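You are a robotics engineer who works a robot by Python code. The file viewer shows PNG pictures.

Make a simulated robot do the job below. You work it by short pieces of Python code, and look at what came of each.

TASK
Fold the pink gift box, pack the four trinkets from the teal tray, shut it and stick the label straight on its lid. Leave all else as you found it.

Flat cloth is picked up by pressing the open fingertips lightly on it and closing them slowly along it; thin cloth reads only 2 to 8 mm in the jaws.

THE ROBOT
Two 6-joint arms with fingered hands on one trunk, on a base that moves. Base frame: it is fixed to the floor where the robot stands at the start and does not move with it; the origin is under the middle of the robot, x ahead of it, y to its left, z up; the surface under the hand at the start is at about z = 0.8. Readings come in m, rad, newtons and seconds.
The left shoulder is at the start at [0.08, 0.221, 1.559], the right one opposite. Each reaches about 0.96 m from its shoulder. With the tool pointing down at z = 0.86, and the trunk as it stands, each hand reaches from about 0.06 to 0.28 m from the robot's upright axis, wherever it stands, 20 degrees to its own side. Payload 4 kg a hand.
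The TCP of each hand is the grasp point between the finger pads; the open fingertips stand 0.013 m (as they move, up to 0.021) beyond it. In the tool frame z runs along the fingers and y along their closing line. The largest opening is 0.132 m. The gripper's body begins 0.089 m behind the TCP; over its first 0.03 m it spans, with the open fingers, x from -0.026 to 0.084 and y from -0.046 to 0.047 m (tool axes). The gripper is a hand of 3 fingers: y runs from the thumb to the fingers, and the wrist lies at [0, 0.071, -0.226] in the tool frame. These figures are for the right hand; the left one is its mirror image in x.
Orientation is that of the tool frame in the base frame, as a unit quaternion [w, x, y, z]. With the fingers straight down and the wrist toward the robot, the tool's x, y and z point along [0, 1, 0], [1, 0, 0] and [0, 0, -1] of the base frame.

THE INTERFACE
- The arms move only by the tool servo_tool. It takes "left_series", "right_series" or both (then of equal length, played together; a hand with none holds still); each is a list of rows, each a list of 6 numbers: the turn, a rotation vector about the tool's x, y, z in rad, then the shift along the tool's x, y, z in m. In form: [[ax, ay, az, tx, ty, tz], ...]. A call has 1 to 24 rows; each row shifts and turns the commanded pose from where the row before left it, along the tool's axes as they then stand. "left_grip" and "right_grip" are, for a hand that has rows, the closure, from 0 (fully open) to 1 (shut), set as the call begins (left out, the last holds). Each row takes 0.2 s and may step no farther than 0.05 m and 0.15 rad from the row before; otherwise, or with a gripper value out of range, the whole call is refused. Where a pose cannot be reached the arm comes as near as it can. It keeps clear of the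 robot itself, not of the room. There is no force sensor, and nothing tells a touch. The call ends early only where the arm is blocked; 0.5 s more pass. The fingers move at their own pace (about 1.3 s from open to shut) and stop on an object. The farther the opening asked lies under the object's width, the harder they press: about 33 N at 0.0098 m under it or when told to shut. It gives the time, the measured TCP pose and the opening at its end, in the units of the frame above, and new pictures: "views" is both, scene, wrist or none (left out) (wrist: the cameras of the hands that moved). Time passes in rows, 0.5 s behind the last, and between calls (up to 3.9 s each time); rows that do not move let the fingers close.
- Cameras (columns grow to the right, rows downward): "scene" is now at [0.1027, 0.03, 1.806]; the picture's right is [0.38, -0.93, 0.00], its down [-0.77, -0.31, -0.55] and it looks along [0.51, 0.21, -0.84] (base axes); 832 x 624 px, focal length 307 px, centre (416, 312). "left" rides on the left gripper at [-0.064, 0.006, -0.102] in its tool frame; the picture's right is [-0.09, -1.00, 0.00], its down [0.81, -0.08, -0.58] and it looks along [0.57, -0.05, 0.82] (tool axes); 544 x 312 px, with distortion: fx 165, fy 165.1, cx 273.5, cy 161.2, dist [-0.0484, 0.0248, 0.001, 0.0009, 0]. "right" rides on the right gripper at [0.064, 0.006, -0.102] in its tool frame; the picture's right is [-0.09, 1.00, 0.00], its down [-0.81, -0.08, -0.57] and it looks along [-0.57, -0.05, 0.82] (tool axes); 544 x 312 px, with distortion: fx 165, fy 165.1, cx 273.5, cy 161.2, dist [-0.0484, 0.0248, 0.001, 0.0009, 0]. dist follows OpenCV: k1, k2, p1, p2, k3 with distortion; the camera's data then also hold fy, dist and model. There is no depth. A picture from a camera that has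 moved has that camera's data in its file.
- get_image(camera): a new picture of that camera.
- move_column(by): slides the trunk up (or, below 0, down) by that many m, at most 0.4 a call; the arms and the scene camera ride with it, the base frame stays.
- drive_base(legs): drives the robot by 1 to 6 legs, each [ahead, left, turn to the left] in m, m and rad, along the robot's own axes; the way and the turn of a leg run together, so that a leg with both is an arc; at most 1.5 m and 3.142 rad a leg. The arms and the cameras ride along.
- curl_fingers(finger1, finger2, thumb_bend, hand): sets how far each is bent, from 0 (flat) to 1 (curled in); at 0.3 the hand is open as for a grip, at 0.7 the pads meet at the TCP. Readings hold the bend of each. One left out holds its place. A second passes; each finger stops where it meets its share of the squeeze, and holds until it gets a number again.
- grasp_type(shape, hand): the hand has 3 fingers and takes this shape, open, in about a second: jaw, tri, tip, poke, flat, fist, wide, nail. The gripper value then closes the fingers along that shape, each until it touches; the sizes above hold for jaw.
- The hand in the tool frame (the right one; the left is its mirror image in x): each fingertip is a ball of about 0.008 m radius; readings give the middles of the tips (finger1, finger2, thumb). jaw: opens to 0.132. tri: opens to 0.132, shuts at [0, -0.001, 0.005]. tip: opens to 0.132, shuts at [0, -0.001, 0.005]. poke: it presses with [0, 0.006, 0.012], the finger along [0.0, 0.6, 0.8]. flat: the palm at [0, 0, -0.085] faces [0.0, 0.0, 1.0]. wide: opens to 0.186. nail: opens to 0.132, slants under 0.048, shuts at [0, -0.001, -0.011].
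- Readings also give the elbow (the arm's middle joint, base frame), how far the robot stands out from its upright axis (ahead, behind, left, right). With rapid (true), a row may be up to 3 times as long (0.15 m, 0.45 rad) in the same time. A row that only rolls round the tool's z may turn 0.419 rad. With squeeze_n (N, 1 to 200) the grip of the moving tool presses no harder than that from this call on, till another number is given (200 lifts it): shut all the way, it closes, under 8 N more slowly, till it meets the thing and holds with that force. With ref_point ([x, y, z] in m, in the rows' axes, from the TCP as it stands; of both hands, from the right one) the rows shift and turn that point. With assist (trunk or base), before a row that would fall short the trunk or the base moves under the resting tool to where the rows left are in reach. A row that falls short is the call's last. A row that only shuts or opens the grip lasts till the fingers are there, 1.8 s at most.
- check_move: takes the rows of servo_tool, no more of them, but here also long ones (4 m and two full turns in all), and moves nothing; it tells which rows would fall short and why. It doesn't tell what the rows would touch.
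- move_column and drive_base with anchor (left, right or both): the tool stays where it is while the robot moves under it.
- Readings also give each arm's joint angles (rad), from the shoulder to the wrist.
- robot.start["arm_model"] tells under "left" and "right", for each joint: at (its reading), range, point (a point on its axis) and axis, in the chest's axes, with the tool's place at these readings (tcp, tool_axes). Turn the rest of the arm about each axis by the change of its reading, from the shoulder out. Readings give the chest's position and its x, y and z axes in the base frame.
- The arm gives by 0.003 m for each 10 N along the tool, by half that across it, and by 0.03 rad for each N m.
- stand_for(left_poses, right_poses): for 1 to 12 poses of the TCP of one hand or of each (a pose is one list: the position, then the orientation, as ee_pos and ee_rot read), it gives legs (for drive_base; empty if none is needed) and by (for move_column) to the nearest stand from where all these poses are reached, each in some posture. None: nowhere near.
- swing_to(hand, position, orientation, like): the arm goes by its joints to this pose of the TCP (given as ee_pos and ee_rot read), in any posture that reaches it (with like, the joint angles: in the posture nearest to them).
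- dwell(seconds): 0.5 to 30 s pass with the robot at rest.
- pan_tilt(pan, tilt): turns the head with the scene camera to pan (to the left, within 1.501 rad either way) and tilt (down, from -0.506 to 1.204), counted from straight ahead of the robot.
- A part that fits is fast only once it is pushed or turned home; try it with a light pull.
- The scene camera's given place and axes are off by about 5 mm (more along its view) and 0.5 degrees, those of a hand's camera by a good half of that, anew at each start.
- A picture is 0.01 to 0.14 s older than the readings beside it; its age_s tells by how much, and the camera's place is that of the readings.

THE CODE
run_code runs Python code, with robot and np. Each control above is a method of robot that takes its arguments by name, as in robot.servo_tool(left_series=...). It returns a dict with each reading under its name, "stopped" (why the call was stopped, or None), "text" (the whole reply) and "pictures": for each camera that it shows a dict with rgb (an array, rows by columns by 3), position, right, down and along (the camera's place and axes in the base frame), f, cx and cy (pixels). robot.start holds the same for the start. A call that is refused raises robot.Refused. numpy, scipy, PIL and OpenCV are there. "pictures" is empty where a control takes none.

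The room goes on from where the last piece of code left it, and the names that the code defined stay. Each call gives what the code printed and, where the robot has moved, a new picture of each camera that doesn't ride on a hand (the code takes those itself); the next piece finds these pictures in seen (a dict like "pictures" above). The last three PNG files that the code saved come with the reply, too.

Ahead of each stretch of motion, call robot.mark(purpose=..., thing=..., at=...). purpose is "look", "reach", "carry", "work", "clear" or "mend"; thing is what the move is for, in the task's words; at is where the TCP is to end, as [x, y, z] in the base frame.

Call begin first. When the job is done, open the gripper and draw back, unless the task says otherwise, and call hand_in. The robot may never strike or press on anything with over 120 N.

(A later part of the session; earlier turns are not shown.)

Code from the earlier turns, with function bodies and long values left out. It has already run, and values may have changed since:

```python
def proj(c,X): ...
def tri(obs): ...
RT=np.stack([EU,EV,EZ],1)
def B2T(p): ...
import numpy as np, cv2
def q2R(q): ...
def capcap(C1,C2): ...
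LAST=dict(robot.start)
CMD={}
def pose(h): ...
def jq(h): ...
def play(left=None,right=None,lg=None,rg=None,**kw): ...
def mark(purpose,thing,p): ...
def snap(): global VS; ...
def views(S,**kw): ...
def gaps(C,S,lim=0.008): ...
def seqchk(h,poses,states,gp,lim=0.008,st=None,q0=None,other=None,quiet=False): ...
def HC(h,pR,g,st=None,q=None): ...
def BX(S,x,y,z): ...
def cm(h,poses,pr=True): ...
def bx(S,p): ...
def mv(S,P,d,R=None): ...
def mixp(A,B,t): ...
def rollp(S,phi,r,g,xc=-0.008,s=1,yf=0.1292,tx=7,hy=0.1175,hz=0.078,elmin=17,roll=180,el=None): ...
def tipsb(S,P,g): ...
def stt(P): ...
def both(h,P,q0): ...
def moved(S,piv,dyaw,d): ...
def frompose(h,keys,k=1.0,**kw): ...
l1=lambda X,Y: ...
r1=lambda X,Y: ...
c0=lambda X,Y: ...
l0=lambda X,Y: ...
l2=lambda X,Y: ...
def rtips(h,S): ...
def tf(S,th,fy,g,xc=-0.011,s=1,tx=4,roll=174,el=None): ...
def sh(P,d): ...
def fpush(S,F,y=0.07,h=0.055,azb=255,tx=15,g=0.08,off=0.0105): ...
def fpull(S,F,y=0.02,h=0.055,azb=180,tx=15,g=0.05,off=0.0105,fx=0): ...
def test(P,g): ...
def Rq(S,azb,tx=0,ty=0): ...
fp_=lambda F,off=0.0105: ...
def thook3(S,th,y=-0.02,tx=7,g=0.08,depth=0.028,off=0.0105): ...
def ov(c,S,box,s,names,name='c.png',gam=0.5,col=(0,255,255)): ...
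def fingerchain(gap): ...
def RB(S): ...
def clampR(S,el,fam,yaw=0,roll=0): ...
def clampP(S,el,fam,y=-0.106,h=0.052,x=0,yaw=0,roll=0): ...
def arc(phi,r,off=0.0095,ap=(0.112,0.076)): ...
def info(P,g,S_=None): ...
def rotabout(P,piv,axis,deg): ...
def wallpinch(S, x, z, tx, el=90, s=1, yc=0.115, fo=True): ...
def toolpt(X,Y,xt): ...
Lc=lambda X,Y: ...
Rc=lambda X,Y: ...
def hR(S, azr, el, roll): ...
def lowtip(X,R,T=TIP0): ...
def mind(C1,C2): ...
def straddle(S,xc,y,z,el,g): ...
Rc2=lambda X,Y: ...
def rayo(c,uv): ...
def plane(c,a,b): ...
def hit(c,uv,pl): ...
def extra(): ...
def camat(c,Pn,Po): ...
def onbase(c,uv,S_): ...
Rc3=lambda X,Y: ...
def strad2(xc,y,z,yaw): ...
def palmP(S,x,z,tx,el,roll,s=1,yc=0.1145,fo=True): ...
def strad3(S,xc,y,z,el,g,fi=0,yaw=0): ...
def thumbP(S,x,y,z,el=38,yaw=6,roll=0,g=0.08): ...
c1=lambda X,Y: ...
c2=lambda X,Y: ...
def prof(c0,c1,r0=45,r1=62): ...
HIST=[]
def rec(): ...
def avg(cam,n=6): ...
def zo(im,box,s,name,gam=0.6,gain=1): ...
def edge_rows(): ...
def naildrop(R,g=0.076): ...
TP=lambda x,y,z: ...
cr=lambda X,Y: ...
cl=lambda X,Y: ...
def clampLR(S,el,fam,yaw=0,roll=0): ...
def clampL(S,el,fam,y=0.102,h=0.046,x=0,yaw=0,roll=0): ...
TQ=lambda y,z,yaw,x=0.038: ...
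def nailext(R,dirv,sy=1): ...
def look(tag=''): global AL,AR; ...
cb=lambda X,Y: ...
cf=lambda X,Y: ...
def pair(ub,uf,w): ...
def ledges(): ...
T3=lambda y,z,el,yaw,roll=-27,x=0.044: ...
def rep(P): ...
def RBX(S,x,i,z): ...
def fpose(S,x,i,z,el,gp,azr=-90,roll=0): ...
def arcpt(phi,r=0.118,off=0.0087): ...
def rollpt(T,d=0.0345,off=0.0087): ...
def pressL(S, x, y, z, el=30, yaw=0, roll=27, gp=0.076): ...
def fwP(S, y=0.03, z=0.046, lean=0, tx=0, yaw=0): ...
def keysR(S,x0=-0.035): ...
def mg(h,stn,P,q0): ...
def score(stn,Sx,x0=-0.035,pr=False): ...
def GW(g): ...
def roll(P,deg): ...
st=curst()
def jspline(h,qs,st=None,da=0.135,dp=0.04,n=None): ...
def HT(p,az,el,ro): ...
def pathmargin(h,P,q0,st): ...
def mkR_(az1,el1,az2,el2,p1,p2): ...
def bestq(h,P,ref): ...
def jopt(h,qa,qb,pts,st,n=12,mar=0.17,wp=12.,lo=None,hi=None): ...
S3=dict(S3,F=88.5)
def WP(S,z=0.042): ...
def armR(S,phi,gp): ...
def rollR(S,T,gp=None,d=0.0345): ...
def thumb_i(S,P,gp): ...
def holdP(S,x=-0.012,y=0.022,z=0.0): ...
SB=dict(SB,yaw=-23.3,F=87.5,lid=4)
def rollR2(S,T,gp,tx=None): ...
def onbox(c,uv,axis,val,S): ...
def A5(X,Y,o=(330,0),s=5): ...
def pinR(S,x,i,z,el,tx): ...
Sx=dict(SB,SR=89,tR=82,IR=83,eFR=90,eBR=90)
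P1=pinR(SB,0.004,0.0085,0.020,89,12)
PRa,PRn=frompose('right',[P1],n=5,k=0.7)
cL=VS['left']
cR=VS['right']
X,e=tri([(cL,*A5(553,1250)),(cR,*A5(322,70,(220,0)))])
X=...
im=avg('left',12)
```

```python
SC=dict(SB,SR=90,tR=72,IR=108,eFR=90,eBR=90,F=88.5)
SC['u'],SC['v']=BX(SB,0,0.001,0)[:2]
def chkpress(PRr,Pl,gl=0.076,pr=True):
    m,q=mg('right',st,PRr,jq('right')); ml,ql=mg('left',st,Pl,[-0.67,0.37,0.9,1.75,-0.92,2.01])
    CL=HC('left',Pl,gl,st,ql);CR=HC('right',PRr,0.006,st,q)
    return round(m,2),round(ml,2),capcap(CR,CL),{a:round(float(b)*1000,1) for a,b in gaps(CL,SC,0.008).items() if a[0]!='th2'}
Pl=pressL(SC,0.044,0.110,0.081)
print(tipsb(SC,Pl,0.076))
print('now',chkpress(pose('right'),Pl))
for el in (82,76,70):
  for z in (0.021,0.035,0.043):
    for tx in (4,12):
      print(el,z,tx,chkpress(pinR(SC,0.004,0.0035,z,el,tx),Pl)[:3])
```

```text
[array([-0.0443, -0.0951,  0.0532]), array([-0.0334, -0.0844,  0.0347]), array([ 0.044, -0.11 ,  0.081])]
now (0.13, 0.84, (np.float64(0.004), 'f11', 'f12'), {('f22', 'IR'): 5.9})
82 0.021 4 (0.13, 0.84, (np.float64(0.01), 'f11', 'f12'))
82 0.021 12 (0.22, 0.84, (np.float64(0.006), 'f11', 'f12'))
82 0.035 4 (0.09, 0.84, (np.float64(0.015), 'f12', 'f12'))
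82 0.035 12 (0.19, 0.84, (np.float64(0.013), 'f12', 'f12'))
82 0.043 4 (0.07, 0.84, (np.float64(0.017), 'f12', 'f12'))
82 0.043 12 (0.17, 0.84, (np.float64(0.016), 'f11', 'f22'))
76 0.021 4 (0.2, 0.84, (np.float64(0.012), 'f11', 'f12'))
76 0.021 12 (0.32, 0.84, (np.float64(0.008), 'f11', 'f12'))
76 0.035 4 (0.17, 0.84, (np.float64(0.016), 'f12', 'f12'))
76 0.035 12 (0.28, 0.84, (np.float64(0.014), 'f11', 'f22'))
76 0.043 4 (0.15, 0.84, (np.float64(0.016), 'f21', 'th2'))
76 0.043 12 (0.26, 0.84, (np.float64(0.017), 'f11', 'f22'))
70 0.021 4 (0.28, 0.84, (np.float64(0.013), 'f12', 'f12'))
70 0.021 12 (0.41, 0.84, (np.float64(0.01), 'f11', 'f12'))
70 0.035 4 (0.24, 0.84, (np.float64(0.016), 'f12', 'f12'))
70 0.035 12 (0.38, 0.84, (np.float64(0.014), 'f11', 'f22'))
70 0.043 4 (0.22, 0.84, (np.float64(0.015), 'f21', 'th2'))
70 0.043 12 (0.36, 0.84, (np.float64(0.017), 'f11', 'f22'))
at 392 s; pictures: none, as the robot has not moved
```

```python
PRr=pose('right');CR=HC('right',PRr,0.006,st,jq('right'))
out=[]
for x in (0.036,0.044,0.05):
 for el in (25,30,35):
  for ro in (15,21,27,33):
   for yw in (-8,-4,0,4):
    for gp in (0.06,0.076,0.088):
      Pl=pressL(SC,x,0.110,0.080,el,yw,ro,gp)
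      ml,ql=mg('left',st,Pl,[-0.67,0.37,0.9,1.75,-0.92,2.01])
      CL=HC('left',Pl,gp,st,ql)
      d=capcap(CR,CL)
      g_={a:b for a,b in gaps(CL,SC,0.02).items() if not (a[0] in('th2','th1') and a[1] in ('tR','IR','SR','eBR'))}
      k=min(g_,key=g_.get) if g_ else None
      dn=Pl[1].T@np.array([0,0,-1.]);nail=0.0055*abs(dn[0])-0.0051*dn[1]+0.009*dn[2]
      out.append((round(min(float(d[0]),float(g_[k]) if k else 1),4),x,el,ro,yw,gp,round(ml,2),d,k,round(float(g_[k]),4) if k else 0,round(float(nail),4)))
out.sort(key=lambda t:-t[0])
for o in [o for o in out if o[-1]<0.0074][:25]: print(o)
```

```text
(0.012, 0.036, 35, 33, 4, 0.076, 0.86, (np.float64(0.012), 'f11', 'f12'), ('f20', 'F'), 0.0149, 0.0067)
(0.0117, 0.044, 35, 33, 4, 0.088, 0.83, (np.float64(0.018), 'f11', 'f22'), ('th0', 'lid'), 0.0117, 0.0067)
(0.0109, 0.036, 35, 27, 4, 0.076, 0.77, (np.float64(0.012), 'f11', 'f12'), ('f20', 'F'), 0.0109, 0.0073)
(0.0107, 0.044, 35, 27, 4, 0.088, 0.79, (np.float64(0.017), 'f11', 'f12'), ('f21', 'F'), 0.0107, 0.0073)
(0.0107, 0.044, 35, 33, 0, 0.088, 0.92, (np.float64(0.017), 'f11', 'f12'), ('f20', 'F'), 0.0107, 0.0067)
(0.0106, 0.05, 35, 33, -4, 0.088, 0.9, (np.float64(0.011), 'f11', 'f12'), ('f22', 'IR'), 0.0106, 0.0067)
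(0.0097, 0.036, 35, 33, 0, 0.076, 0.9, (np.float64(0.011), 'f11', 'f12'), ('f20', 'F'), 0.0097, 0.0067)
(0.0087, 0.036, 30, 27, 4, 0.076, 0.84, (np.float64(0.012), 'f11', 'f12'), ('wrist', 'tL'), 0.0087, 0.0067)
(0.0086, 0.05, 35, 33, 0, 0.088, 0.89, (np.float64(0.013), 'f11', 'f12'), ('th0', 'lid'), 0.0086, 0.0067)
(0.0083, 0.05, 35, 27, 0, 0.088, 0.76, (np.float64(0.012), 'f11', 'f12'), ('th0', 'lid'), 0.0083, 0.0073)
(0.0076, 0.036, 35, 33, 4, 0.088, 0.88, (np.float64(0.023), 'f20', 'th1'), ('f21', 'F'), 0.0076, 0.0067)
(0.0065, 0.044, 30, 27, 4, 0.088, 0.81, (np.float64(0.017), 'f11', 'f12'), ('wrist', 'tL'), 0.0065, 0.0067)
(0.0062, 0.036, 35, 27, 0, 0.076, 0.74, (np.float64(0.012), 'f11', 'f12'), ('f20', 'F'), 0.0062, 0.0073)
(0.0062, 0.044, 35, 27, 0, 0.088, 0.75, (np.float64(0.017), 'f11', 'f12'), ('f20', 'F'), 0.0062, 0.0073)
(0.0062, 0.05, 30, 27, 0, 0.088, 0.86, (np.float64(0.011), 'f11', 'f12'), ('wrist', 'tL'), 0.0062, 0.0067)
(0.006, 0.044, 30, 27, 0, 0.088, 0.85, (np.float64(0.016), 'f11', 'f12'), ('f20', 'F'), 0.006, 0.0067)
(0.006, 0.044, 35, 27, 4, 0.076, 0.79, (np.float64(0.006), 'f11', 'f12'), ('th0', 'lid'), 0.0079, 0.0073)
(0.006, 0.044, 35, 33, 0, 0.076, 0.91, (np.float64(0.006), 'f11', 'f12'), ('th0', 'lid'), 0.0113, 0.0067)
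(0.006, 0.044, 35, 33, 4, 0.076, 0.82, (np.float64(0.006), 'f11', 'f22'), ('th0', 'lid'), 0.0085, 0.0067)
(0.0058, 0.044, 35, 33, -4, 0.088, 0.89, (np.float64(0.016), 'f11', 'f12'), ('f20', 'F'), 0.0058, 0.0067)
(0.0057, 0.05, 35, 33, 4, 0.088, 0.79, (np.float64(0.012), 'f11', 'f22'), ('th0', 'lid'), 0.0057, 0.0067)
(0.0054, 0.036, 30, 27, 0, 0.076, 0.83, (np.float64(0.012), 'f11', 'f12'), ('f20', 'F'), 0.0054, 0.0067)
(0.0054, 0.05, 30, 27, 4, 0.088, 0.77, (np.float64(0.012), 'f11', 'f12'), ('th0', 'lid'), 0.0054, 0.0067)
(0.0053, 0.05, 35, 27, 4, 0.088, 0.8, (np.float64(0.013), 'f11', 'f12'), ('th0', 'lid'), 0.0053, 0.0073)
(0.005, 0.036, 35, 33, -4, 0.076, 0.87, (np.float64(0.011), 'f11', 'f12'), ('f20', 'F'), 0.005, 0.0067)
at 392 s; pictures: none, as the robot has not moved
```

```python
print(type(HIST[-1]),len(HIST))
S3o=dict(S3,u=0.6453799,v=0.2814793)
for hh in HIST:
    L=hh[1] if isinstance(hh,tuple) else hh.get('LAST',hh)
    if 335<L['t']<357:
        p=B2T(L['right_ee_pos']);R=RT.T@q2R(L['right_ee_rot'])
        p2=B2T(L['left_ee_pos']);R2=RT.T@q2R(L['left_ee_rot'])
        print(L['t'],np.round(bx(S3o,p+R@np.array(L['right_fingertips'][2])),4),L['right_finger_gap'],'L',[np.round(bx(S3o,p2+R2@np.array(t)),4) for t in L['left_fingertips'][1:]])
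def PL2(y,z,x=0.042): return pressL(SC,x,y,z,35,2,33,0.086)
Pa=PL2(0.104,0.094)
p0=pose('left')
K=[(BX(SC,-0.010,0.012,0.045),mixp(p0,Pa,0.15)[1]),(BX(SC,-0.006,-0.005,0.085),mixp(p0,Pa,0.6)[1]),mv(SC,Pa,(0,0.045,0.008)),Pa]
PLa,PLn=frompose('left',K,k=0.2,dp=0.022,da=0.12)
n=len(PLn);gps=list(np.interp(np.arange(n),[0,5],[0.02,0.086]))
seqchk('left',PLn,[SC]*n,gps,0.012,other=CR);cm('left',PLa)
```

```text
<class 'tuple'> 65
338.9 [0.0431 0.1106 0.0839] 0.0776 L [array([0.0234, 0.1933, 0.0418]), array([-0.0383,  0.1884,  0.0531])]
338.9 [0.0431 0.1106 0.0839] 0.0776 L [array([0.0234, 0.1933, 0.0418]), array([-0.0383,  0.1884,  0.0531])]
338.9 [0.0431 0.1106 0.0839] 0.0776 L [array([0.0234, 0.1933, 0.0418]), array([-0.0383,  0.1884,  0.0531])]
341.7 [0.0432 0.1107 0.084 ] 0.0763 L [array([0.1014, 0.1225, 0.0377]), array([-0.105 ,  0.1193,  0.0485])]
341.7 [0.0432 0.1107 0.084 ] 0.0763 L [array([0.1014, 0.1225, 0.0377]), array([-0.105 ,  0.1193,  0.0485])]
343.1 [0.0448 0.1091 0.0831] 0.0756 L [array([0.0865, 0.1108, 0.0351]), array([-0.0893,  0.1082,  0.0471])]
343.1 [0.0448 0.1091 0.0831] 0.0756 L [array([0.0865, 0.1108, 0.0351]), array([-0.0893,  0.1082,  0.0471])]
343.1 [0.0448 0.1091 0.0831] 0.0756 L [array([0.0865, 0.1108, 0.0351]), array([-0.0893,  0.1082,  0.0471])]
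344.7 [0.0444 0.108  0.0841] 0.0774 L [array([0.0873, 0.1111, 0.0359]), array([-0.0909,  0.1092,  0.0467])]
345.9 [0.0432 0.1078 0.0822] 0.0774 L [array([0.0871, 0.1111, 0.0363]), array([-0.0912,  0.1094,  0.0467])]
345.9 [0.0432 0.1078 0.0822] 0.0774 L [array([0.0871, 0.1111, 0.0363]), array([-0.0912,  0.1094,  0.0467])]
346.8 [0.0425 0.1103 0.083 ] 0.077 L [array([0.087 , 0.1115, 0.0361]), array([-0.0913,  0.1094,  0.0468])]
348.0 [0.043  0.1112 0.0822] 0.0778 L [array([0.0871, 0.1118, 0.0361]), array([-0.0911,  0.1096,  0.0466])]
349.3 [0.0446 0.1091 0.0834] 0.0738 L [array([0.0877, 0.11  , 0.0354]), array([-0.0909,  0.1103,  0.0479])]
350.2 [0.0443 0.11   0.0824] 0.0766 L [array([0.0878, 0.1099, 0.0353]), array([-0.0909,  0.11  ,  0.0479])]
351.5 [0.0447 0.1086 0.0819] 0.0761 L [array([0.088 , 0.1122, 0.0355]), array([-0.0912,  0.1105,  0.0478])]
352.7 [0.0444 0.1102 0.0816] 0.0768 L [array([0.0878, 0.1124, 0.0354]), array([-0.0914,  0.1112,  0.048 ])]
353.1 [0.0444 0.1103 0.0815] 0.0768 L [array([0.0877, 0.1127, 0.0354]), array([-0.0915,  0.1115,  0.048 ])]
354.5 [0.0422 0.1086 0.0877] 0.075 L [array([0.0877, 0.1105, 0.0337]), array([-0.0901,  0.1106,  0.0461])]
355.9 [0.0396 0.0781 0.0965] 0.0754 L [array([0.0991, 0.21  , 0.0434]), array([-0.1009,  0.2071,  0.0539])]
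355.9 [0.0396 0.0781 0.0965] 0.0754 L [array([0.0991, 0.21  , 0.0434]), array([-0.1009,  0.2071,  0.0539])]
355.9 [0.0396 0.0781 0.0965] 0.0754 L [array([0.0991, 0.21  , 0.0434]), array([-0.1009,  0.2071,  0.0539])]
355.9 [0.0396 0.0781 0.0965] 0.0754 L [array([0.0991, 0.21  , 0.0434]), array([-0.1009,  0.2071,  0.0539])]
left 14 rows; ikerr 0.0000 margin [1.23 1.45 0.97 1.32 0.55 0.84] max step 0.12 other (np.float64(0.014), 'f22', 'f10', 13) q end [-0.64  0.32  1.    1.55 -1.02  2.14]
    ('f12', 'base') rows 0-0 min 7.4 mm at 0
    ('f12', 'table') rows 0-0 min 9.4 mm at 0
    ('f22', 'base') rows 0-0 min 3.8 mm at 0
    ('f22', 'table') rows 0-0 min 5.8 mm at 0
    ('cam', 'lid') rows 1-8 min 1.5 mm at 4
    ('cam', 'dL') rows 4-8 min 7.0 mm at 6
    ('cam', 'tL') rows 10-10 min 10.3 mm at 10
    ('cam', 'IL') rows 10-10 min 10.2 mm at 10
    ('th2', 'tR') rows 13-13 min 7.5 mm at 13
    ('th2', 'IR') rows 13-13 min 8.5 mm at 13
   CM: every row is in reach
at 392 s; pictures: scene
```

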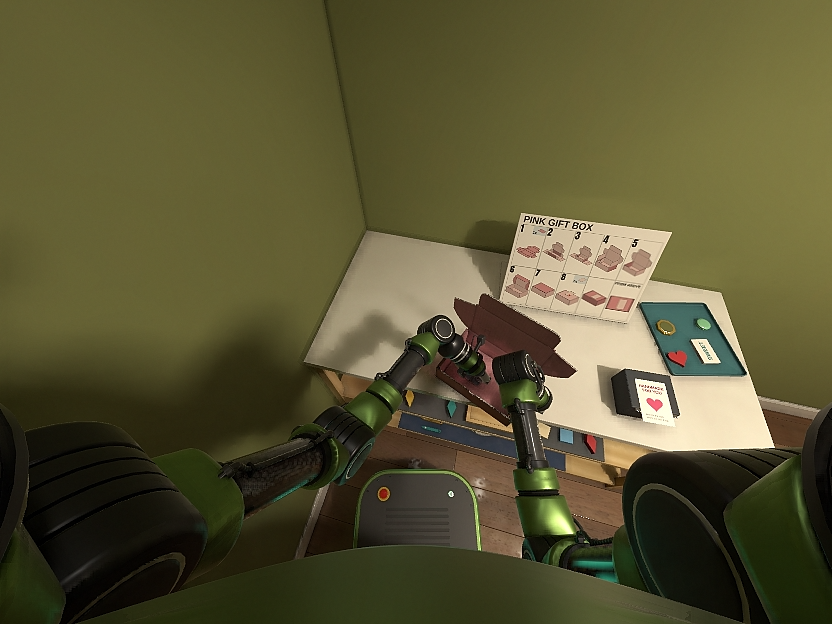

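```python
K=[(BX(SC,-0.02,0.012,0.045),mixp(p0,Pa,0.15)[1]),(BX(SC,-0.022,-0.005,0.092),mixp(p0,Pa,0.6)[1]),mv(SC,Pa,(-0.003,0.042,0.012)),Pa]
PLa,PLn=frompose('left',K,k=0.2,dp=0.022,da=0.12)
n=len(PLn);gps=list(np.interp(np.arange(n),[0,5],[0.02,0.086]))
seqchk('left',PLn,[SC]*n,gps,0.012,other=CR)
if cm('left',PLa):
    mark('reach','pink gift box',Pa[0])
    play(left=PLa,lg=GW(0.086),squeeze_n=60); extra()
print(rtips('left',SC),rtips('right',SC))
views(SC)
```

```text
left 14 rows; ikerr 0.0000 margin [1.23 1.43 0.97 1.32 0.54 0.82] max step 0.13 other (np.float64(0.014), 'f22', 'f10', 13) q end [-0.64  0.32  1.    1.55 -1.02  2.14]
    ('f12', 'base') rows 0-0 min 6.9 mm at 0
    ('f12', 'table') rows 0-0 min 8.9 mm at 0
    ('f22', 'base') rows 0-0 min 3.3 mm at 0
    ('f22', 'table') rows 0-0 min 5.3 mm at 0
    ('f21', 'F') rows 5-10 min 5.2 mm at 8
    ('f22', 'F') rows 5-10 min 6.7 mm at 8
    ('th2', 'tR') rows 13-13 min 7.5 mm at 13
    ('th2', 'IR') rows 13-13 min 8.5 mm at 13
   CM: every row is in reach
left p [0.5959 0.2634 0.8761] err mm [-0.1  1.9  0.9] deg [0.3 0.2 0.1] gap 0.085 q [-0.65  0.31  1.02  1.54 -1.01  2.15]
right p [0.5862 0.2282 0.8263] err mm [-1.3 -0.3  0.3] deg [0.3 0.2 0.2] gap 0.0148 q [-0.03 -0.27  1.9  -0.67 -1.88 -0.95]
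['t: 395.3'] None
[array([-0.0363, -0.0622,  0.0396]), array([-0.0504, -0.0738,  0.056 ]), array([ 0.0411, -0.1022,  0.0936])] [array([-0.008 , -0.1051,  0.0181]), array([ 0.0153, -0.1053,  0.0226]), array([ 0.0038, -0.1251,  0.022 ])]
at 395 s; pictures: scene, a.png, b.png
```

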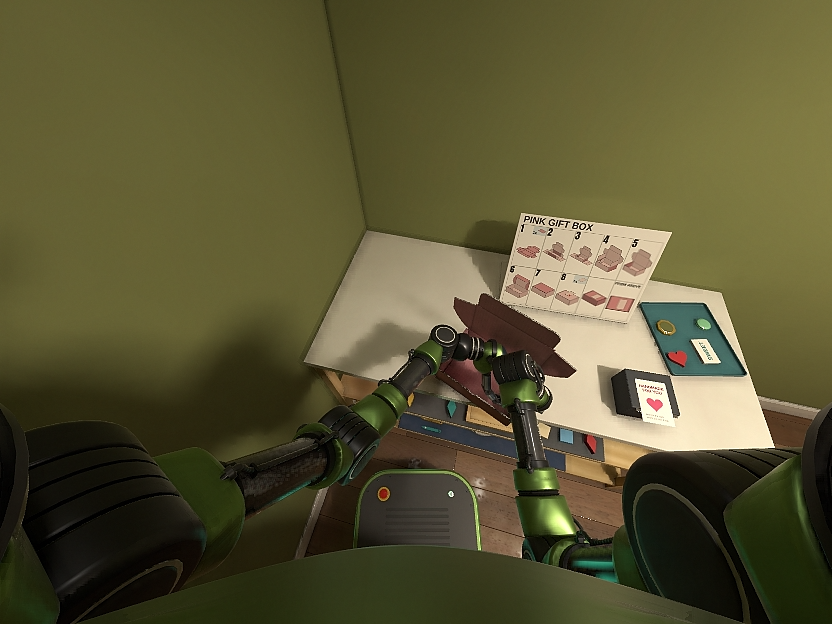

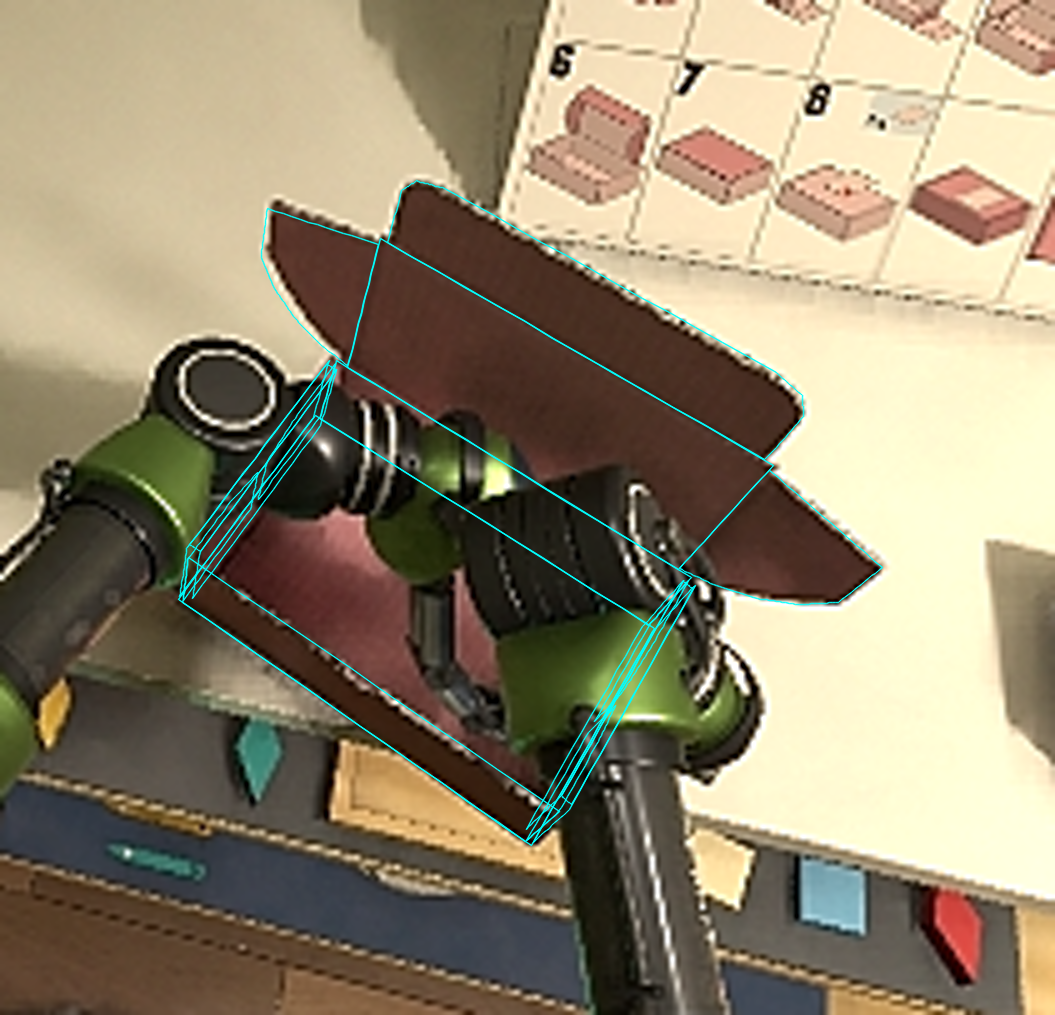

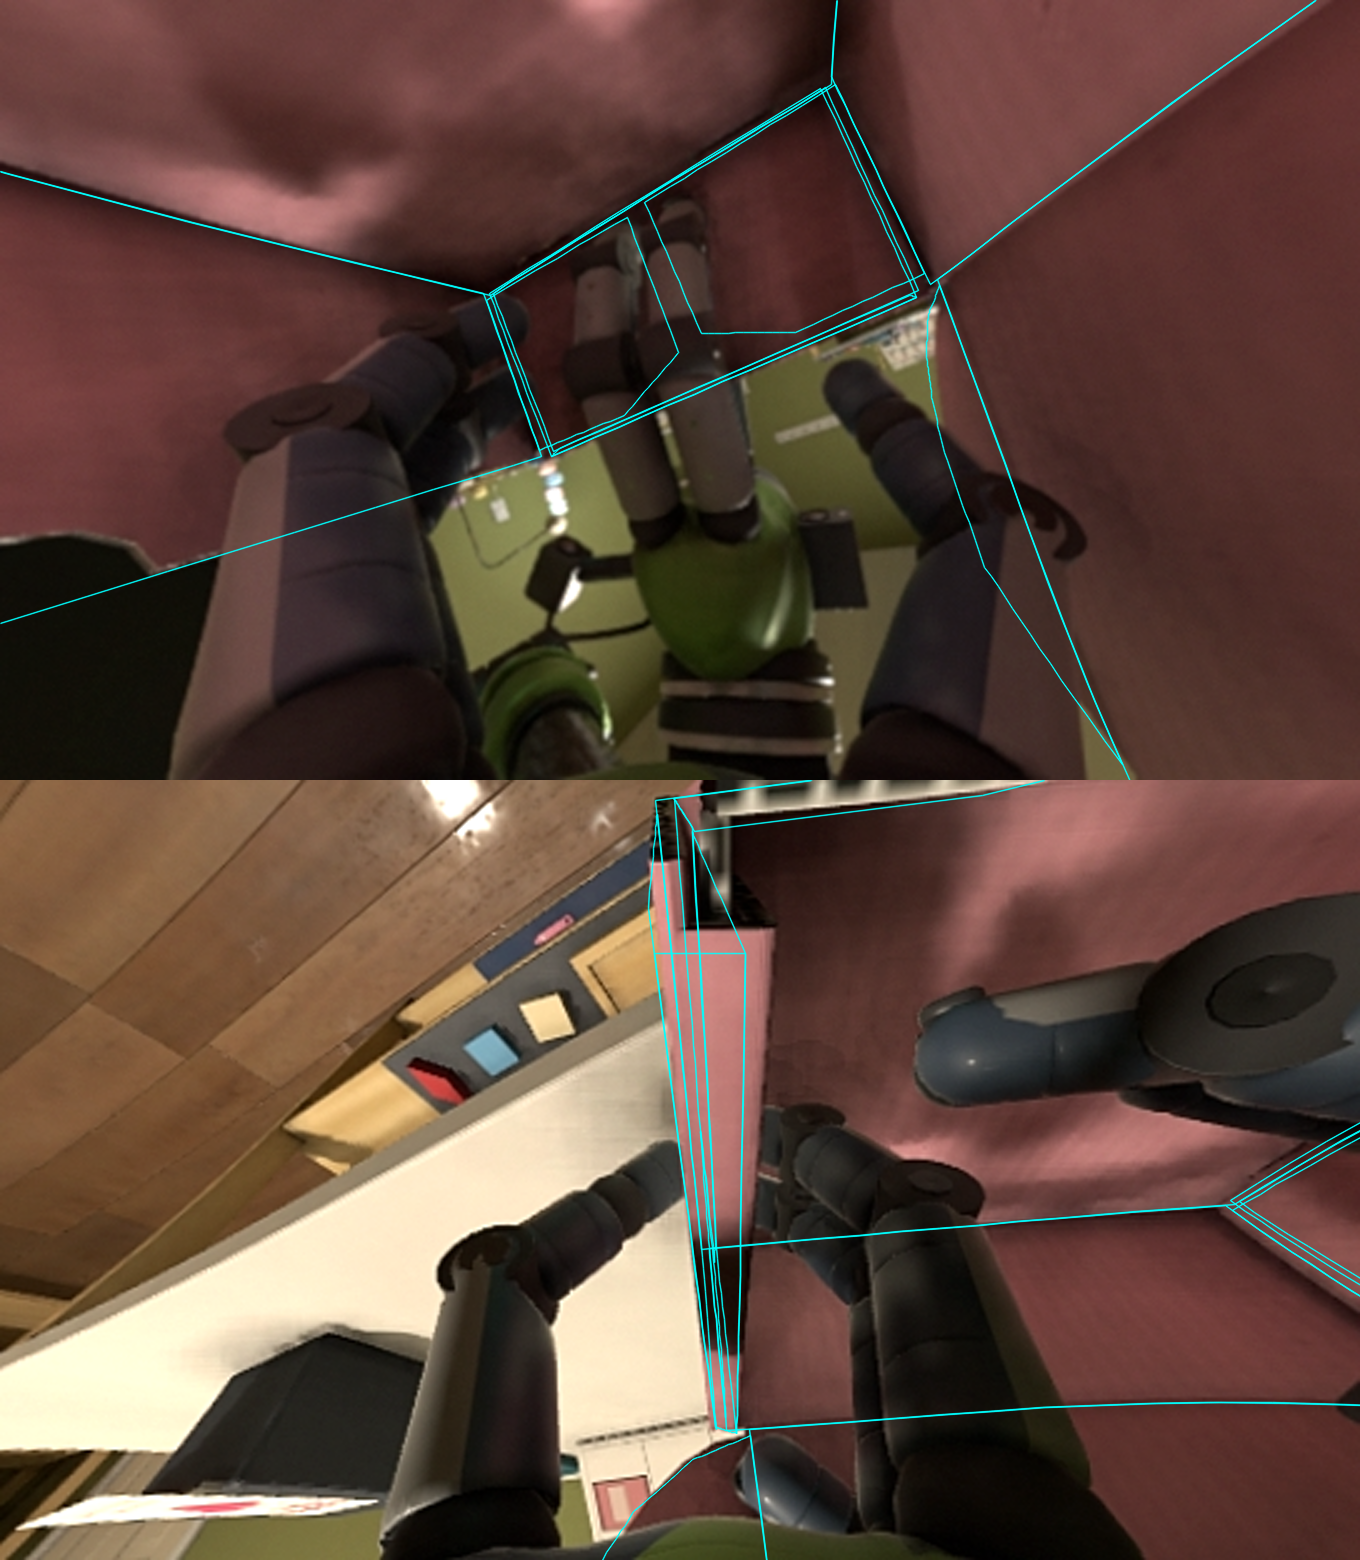

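```python
cR=VS['right']
def B25(X,Y): return ((X+0.5)/2.5-0.5,(Y-780+0.5)/2.5-0.5)
print('thumb seen',onbox(cR,B25(768,1468),0,0.041,SC),'edge',onbox(cR,B25(740,1385),2,0.0785,SC),onbox(cR,B25(775,928),2,0.0785,SC))
th=rtips('left',SC)[2]; print(th)
c=CMD['left']
def goL(y,z,x=0.042):  # commanded thumb place relative to the unloaded reading
    return mv(SC,c,(x-th[0],-y-th[1],z-th[2]))
mark('work','pink gift box',goL(0.110,0.080)[0])
play(right=[CMD['right']],rg=1.0,squeeze_n=13)
play(left=[goL(0.1065,0.091),goL(0.1085,0.086),goL(0.109,0.082),goL(0.1097,0.078),goL(0.1105,0.074),goL(0.1112,0.071),goL(0.1118,0.069)],squeeze_n=60); extra()
print(rtips('left',SC),rtips('right',SC))
snap()
zo(avg('left',6),(170,10,400,210),5,'a.png',0.55,1.6)
zo(avg('right',6),(230,0,360,312),4,'b.png',0.7,1.1)
```

```text
thumb seen [ 0.041  -0.1061  0.0919] edge [ 0.0189 -0.1116  0.0785] [-0.074  -0.1102  0.0785]
[ 0.0411 -0.1022  0.0936]
left p [0.5957 0.2634 0.8761] err mm [-0.3  1.9  0.9] deg [ 0.1 -0.   0.1] gap 0.085 q [-0.65  0.31  1.02  1.54 -1.01  2.15]
right p [0.5861 0.2281 0.8264] err mm [-1.4 -0.3  0.4] deg [0.2 0.3 0.1] gap 0.0137 q [-0.03 -0.27  1.9  -0.67 -1.88 -0.95]
left p [0.5949 0.2551 0.8606] err mm [ 1.9  2.8 10. ] deg [-1.6 -1.3 -0.2] gap 0.0864 q [-0.66  0.35  0.88  1.64 -1.01  2.  ]
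right p [0.586  0.2283 0.8266] err mm [-1.5 -0.1  0.6] deg [0.2 0.2 0.1] gap 0.0129 q [-0.03 -0.27  1.89 -0.67 -1.88 -0.95]
['t: 398.2'] None
[array([-0.0326, -0.0707,  0.0225]), array([-0.0474, -0.0819,  0.0386]), array([ 0.0446, -0.1102,  0.0822])] [array([-0.0081, -0.1051,  0.018 ]), array([ 0.0151, -0.1053,  0.0223]), array([ 0.0039, -0.1258,  0.022 ])]
at 398 s; pictures: scene, a.png, b.png
```

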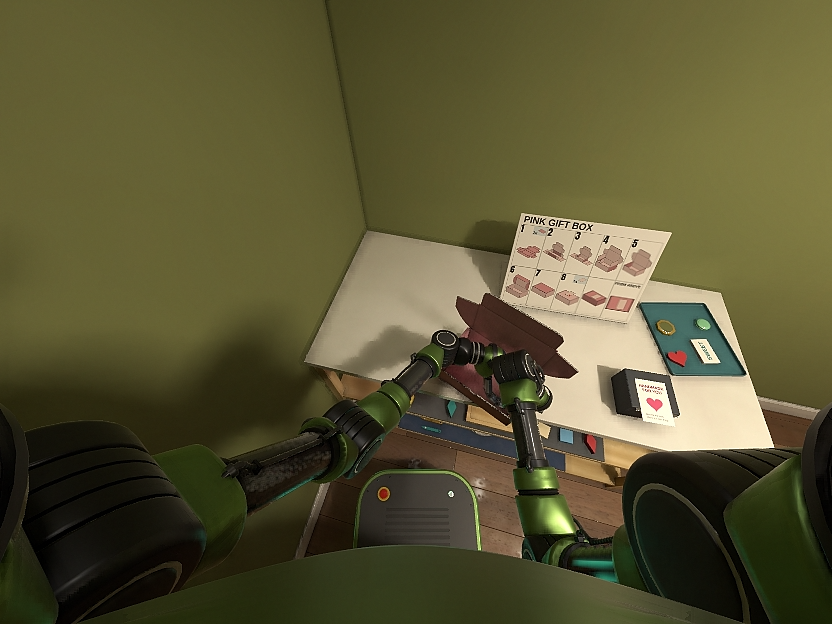

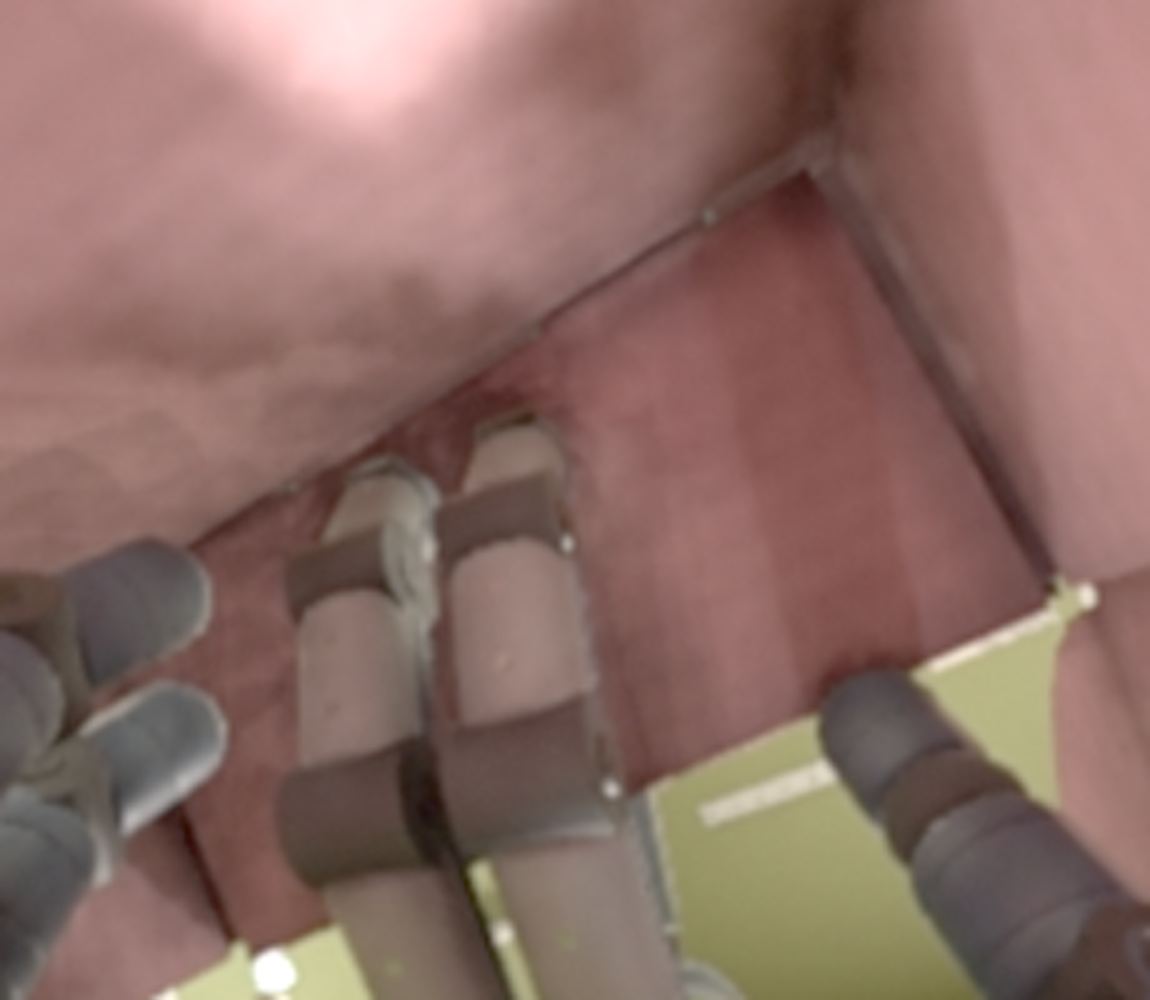

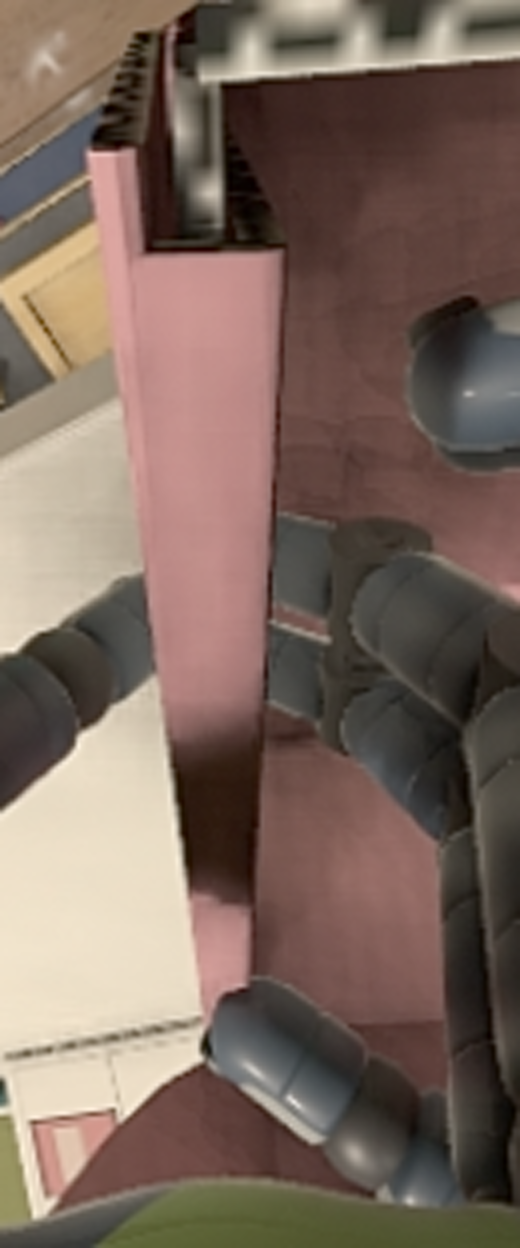

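```python
mark('work','pink gift box',goL(0.110,0.080)[0])
play(left=[goL(0.1118,0.067),goL(0.112,0.065),goL(0.1122,0.063)],squeeze_n=60); extra()
print(rtips('left',SC),rtips('right',SC))
snap()
zo(avg('left',8),(170,10,400,210),5,'a.png',0.55,1.6)
zo(avg('right',6),(230,0,360,312),4,'b.png',0.7,1.1)
```

```text
left p [0.595  0.2543 0.8588] err mm [ 2.2  2.3 14.2] deg [-2.4 -1.9 -0.1] gap 0.0865 q [-0.66  0.36  0.86  1.67 -1.01  1.96]
right p [0.5858 0.2282 0.8266] err mm [-1.7 -0.3  0.6] deg [0.1 0.1 0.1] gap 0.0128 q [-0.03 -0.27  1.89 -0.67 -1.88 -0.95]
['t: 399.4'] None
[array([-0.0317, -0.0718,  0.0201]), array([-0.0467, -0.0829,  0.036 ]), array([ 0.0451, -0.1109,  0.0802])] [array([-0.0082, -0.1053,  0.0179]), array([ 0.015 , -0.1055,  0.0223]), array([ 0.0038, -0.126 ,  0.022 ])]
at 399 s; pictures: scene, a.png, b.png
```

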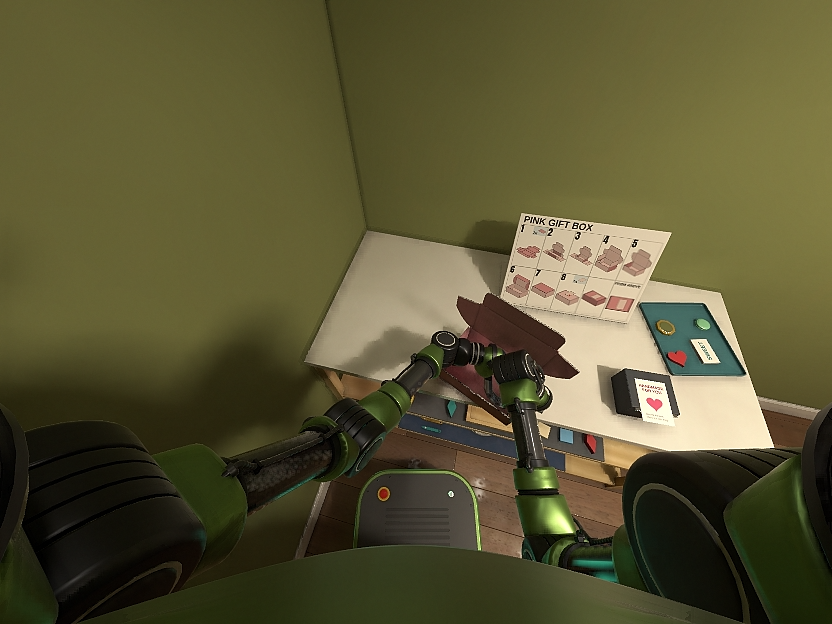

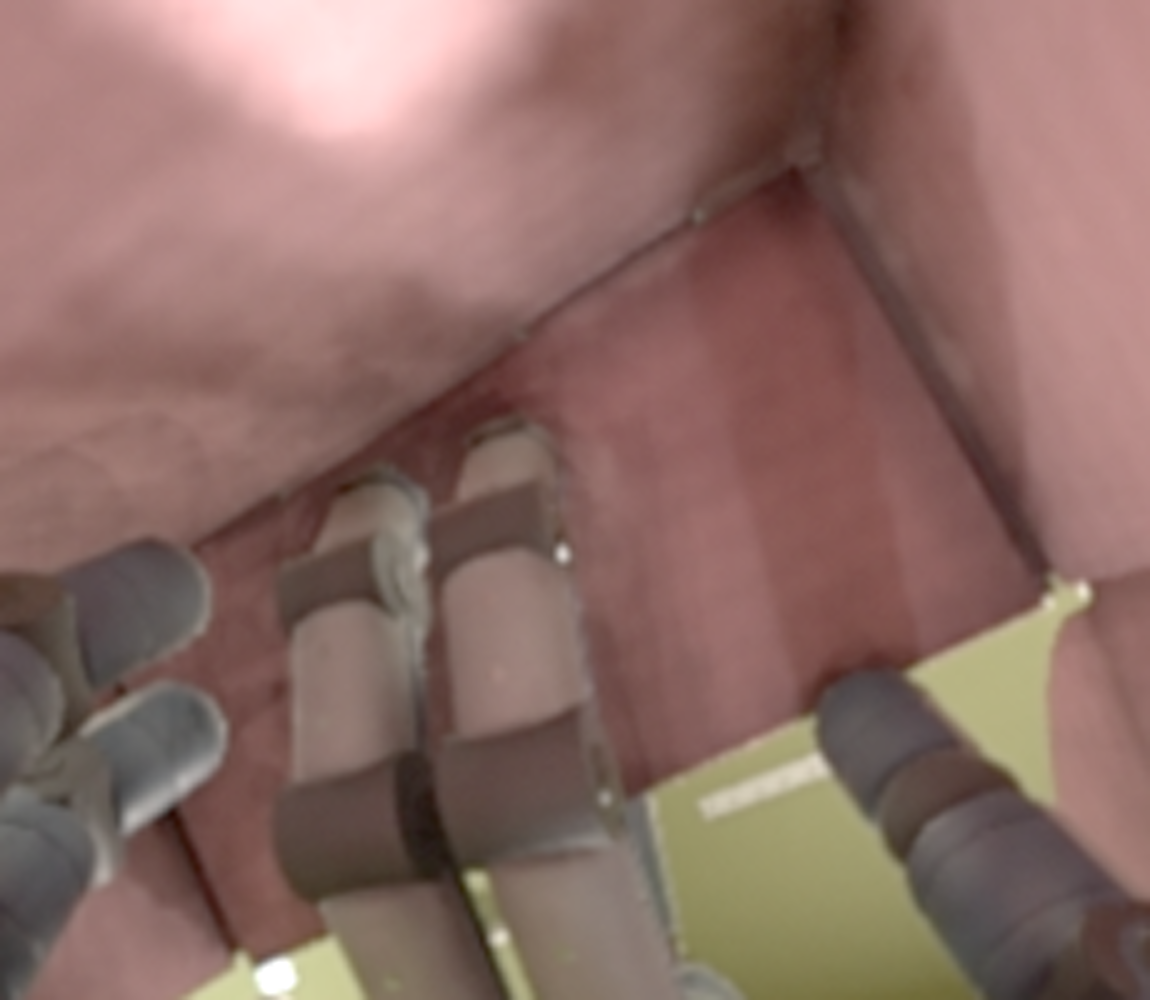

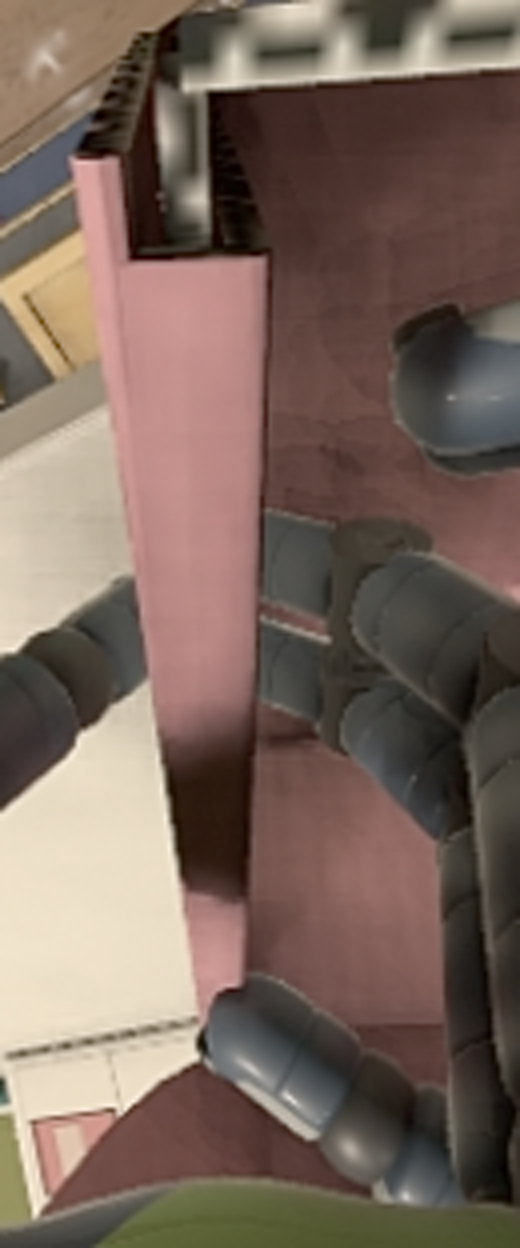

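```python
def edgez(c,S,y0,xs,zr,im=None):
    im=(c['rgb'] if im is None else im).astype(float)
    from scipy.ndimage import map_coordinates
    o=[]
    for x in xs:
        zz=np.linspace(zr[0],zr[1],81)
        Q=proj(c,np.array([BX(S,x,y0,z) for z in zz]))
        g=map_coordinates(im[:,:,1]-0.6*im[:,:,0],[Q[:,1],Q[:,0]],order=1)
        lo,hi=np.median(g[:10]),np.median(g[-10:]);f=np.clip((g-lo)/(hi-lo+1e-9),0,1)
        o.append(round(float(zz[-1]-f.mean()*(zz[-1]-zz[0])),4))
    return o
for hh in HIST[-3:]:
    c=hh[0]['left'];print(hh[1]['t'],np.round(bx(SC,c['position']),4),edgez(c,SC,-0.1105,[-0.062,-0.055,0.024,0.028,0.056,0.062],(0.070,0.086)))
cL=VS['left']
for X,Y in ((800,168),(620,272),(420,405),(240,515),(825,150)):
    print((X,Y),onbox(cL,A5(X,Y,(170,10)),1,-0.1105,SC))
for X,Y in ((252,957),(1045,598),(1090,580),(1050,572),(240,950)):
    print((X,Y),onbox(cL,A5(X,Y,(170,10)),1,-0.1105,SC),onbox(cL,A5(X,Y,(170,10)),1,-0.114,SC))
im=avg('left',16)
zo(im,(265,25,345,90),14,'a.png',0.6,2.2)
zo(im,(350,105,400,145),18,'b.png',0.6,1.5)
```

```text
395.3 [0.0349 0.0309 0.0869] [0.0784, 0.0783, 0.0785, 0.0784, 0.08, 0.0803]
398.2 [0.0363 0.0236 0.0683] [0.0762, 0.0762, 0.0777, 0.0778, 0.0753, 0.0754]
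399.4 [0.0363 0.0226 0.0676] [0.0766, 0.0766, 0.077, 0.0772, 0.0758, 0.0765]
(800, 168) [ 0.0719 -0.1105  0.0033]
(620, 272) [ 0.0432 -0.1105  0.0014]
(420, 405) [ 0.0051 -0.1105  0.0014]
(240, 515) [-0.0346 -0.1105 -0.0006]
(825, 150) [ 0.0758 -0.1105  0.0031]
(252, 957) [-0.0732 -0.1105  0.0741] [-0.0761 -0.114   0.0743]
(1045, 598) [ 0.0744 -0.1105  0.0752] [ 0.0754 -0.114   0.0754]
(1090, 580) [ 0.0804 -0.1105  0.0756] [ 0.0815 -0.114   0.0758]
(1050, 572) [ 0.0764 -0.1105  0.0722] [ 0.0775 -0.114   0.0723]
(240, 950) [-0.0751 -0.1105  0.0719] [-0.078 -0.114  0.072]
at 399 s; pictures: a.png, b.png
```

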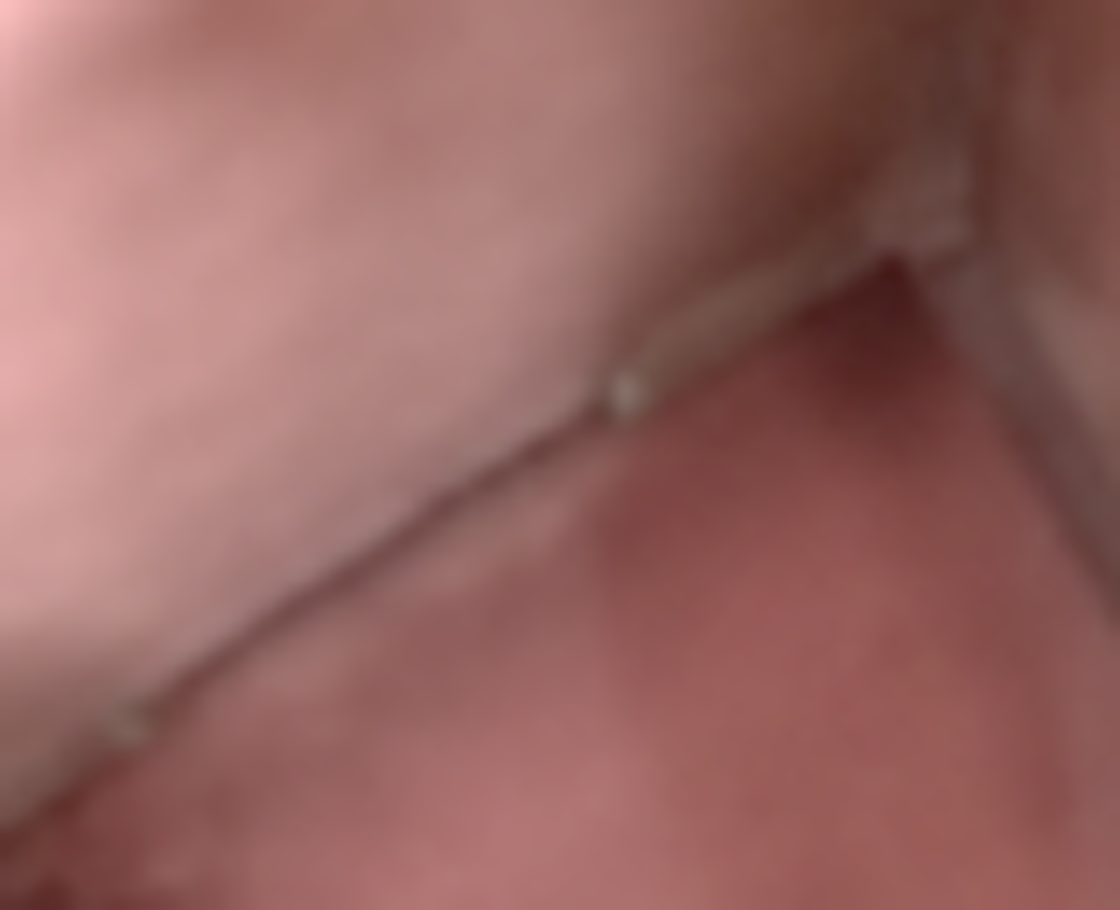

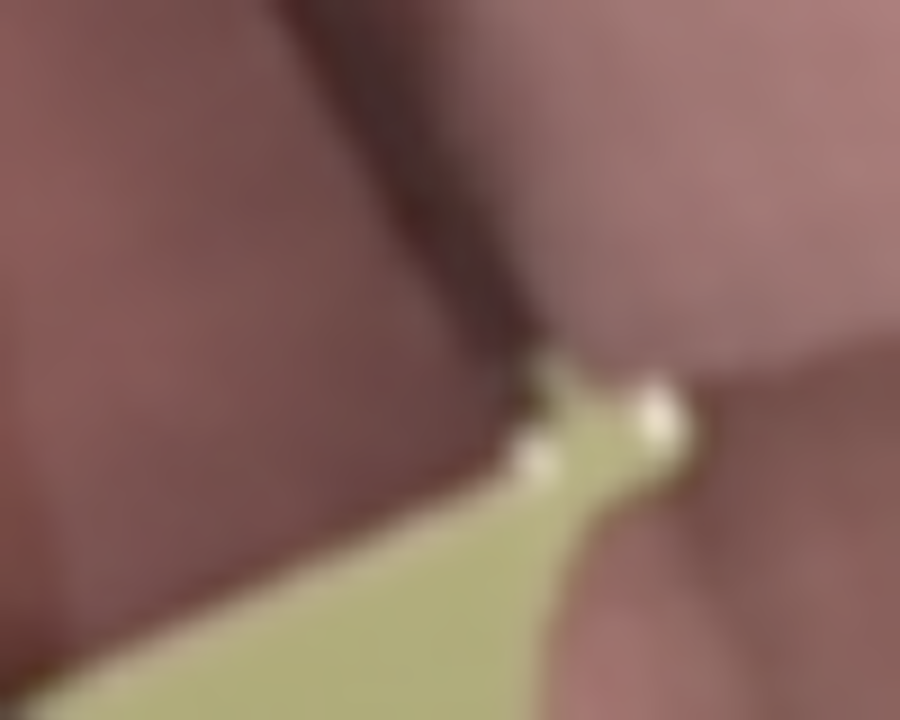

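```python
mark('clear','pink gift box',goL(0.104,0.094)[0])
play(left=[goL(0.111,0.072),goL(0.109,0.083),goL(0.106,0.091),goL(0.103,0.095)]); extra()
print(rtips('left',SC),rtips('right',SC))
snap()
c=VS['left'];im=avg('left',12)
print(edgez(c,SC,-0.1105,[-0.062,-0.055,0.024,0.028,0.04,0.05,0.056,0.062],(0.070,0.086),im))
zo(im,(170,10,400,210),5,'a.png',0.55,1.6)
zo(avg('right',6),(230,0,360,312),4,'b.png',0.7,1.1)
```

```text
Traceback (most recent call last):
  File "code340", line 1, in <module>
    mark('clear','pink gift box',goL(0.104,0.094)[0])
                                 ~~~^^^^^^^^^^^^^
  File "code337", line 7, in goL
    return mv(SC,c,(x-th[0],-y-th[1],z-th[2]))
  File "code116", line 1, in mv
    def mv(S,P,d,R=None): return (P[0]+Rz(S['yaw'])@np.array(d),P[1] if R is None else R)
                                  ~^^^
KeyError: 0
at 399 s; pictures: none, as the robot has not moved
```

```python
cL0=mv(SC,CMD['left'],(-(0.042-th[0]),0.1122+th[1],-(0.063-th[2])))
thL0=th.copy()
def goL(y,z,x=0.042): return mv(SC,cL0,(x-thL0[0],-y-thL0[1],z-thL0[2]))
print(goL(0.1122,0.063)[0]-CMD['left'][0])
mark('clear','pink gift box',goL(0.104,0.094)[0])
play(left=[goL(0.111,0.072),goL(0.109,0.083),goL(0.106,0.091),goL(0.103,0.095)]); extra()
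print(rtips('left',SC),rtips('right',SC))
snap()
im=avg('left',12)
print(edgez(VS['left'],SC,-0.1105,[-0.062,-0.055,0.024,0.028,0.04,0.05,0.056,0.062],(0.070,0.086),im))
zo(im,(170,10,400,210),5,'a.png',0.55,1.6)
zo(avg('right',6),(230,0,360,312),4,'b.png',0.7,1.1)
```

```text
[0. 0. 0.]
left p [0.5961 0.2628 0.8765] err mm [-0.4  2.4 -0.1] deg [0.1 0.1 0. ] gap 0.0836 q [-0.65  0.31  1.02  1.54 -1.01  2.15]
right p [0.5862 0.2282 0.8265] err mm [-1.3 -0.3  0.5] deg [0.3 0.2 0.2] gap 0.0119 q [-0.03 -0.27  1.9  -0.67 -1.88 -0.95]
['t: 400.8'] None
[array([-0.0358, -0.0627,  0.0399]), array([-0.05  , -0.0742,  0.0562]), array([ 0.0405, -0.1025,  0.0933])] [array([-0.0075, -0.1029,  0.0173]), array([ 0.0153, -0.1053,  0.0222]), array([ 0.0034, -0.1252,  0.0214])]
[0.0764, 0.077, 0.0766, 0.0766, 0.0768, 0.0784, 0.0794, 0.0791]
at 401 s; pictures: scene, a.png, b.png
```

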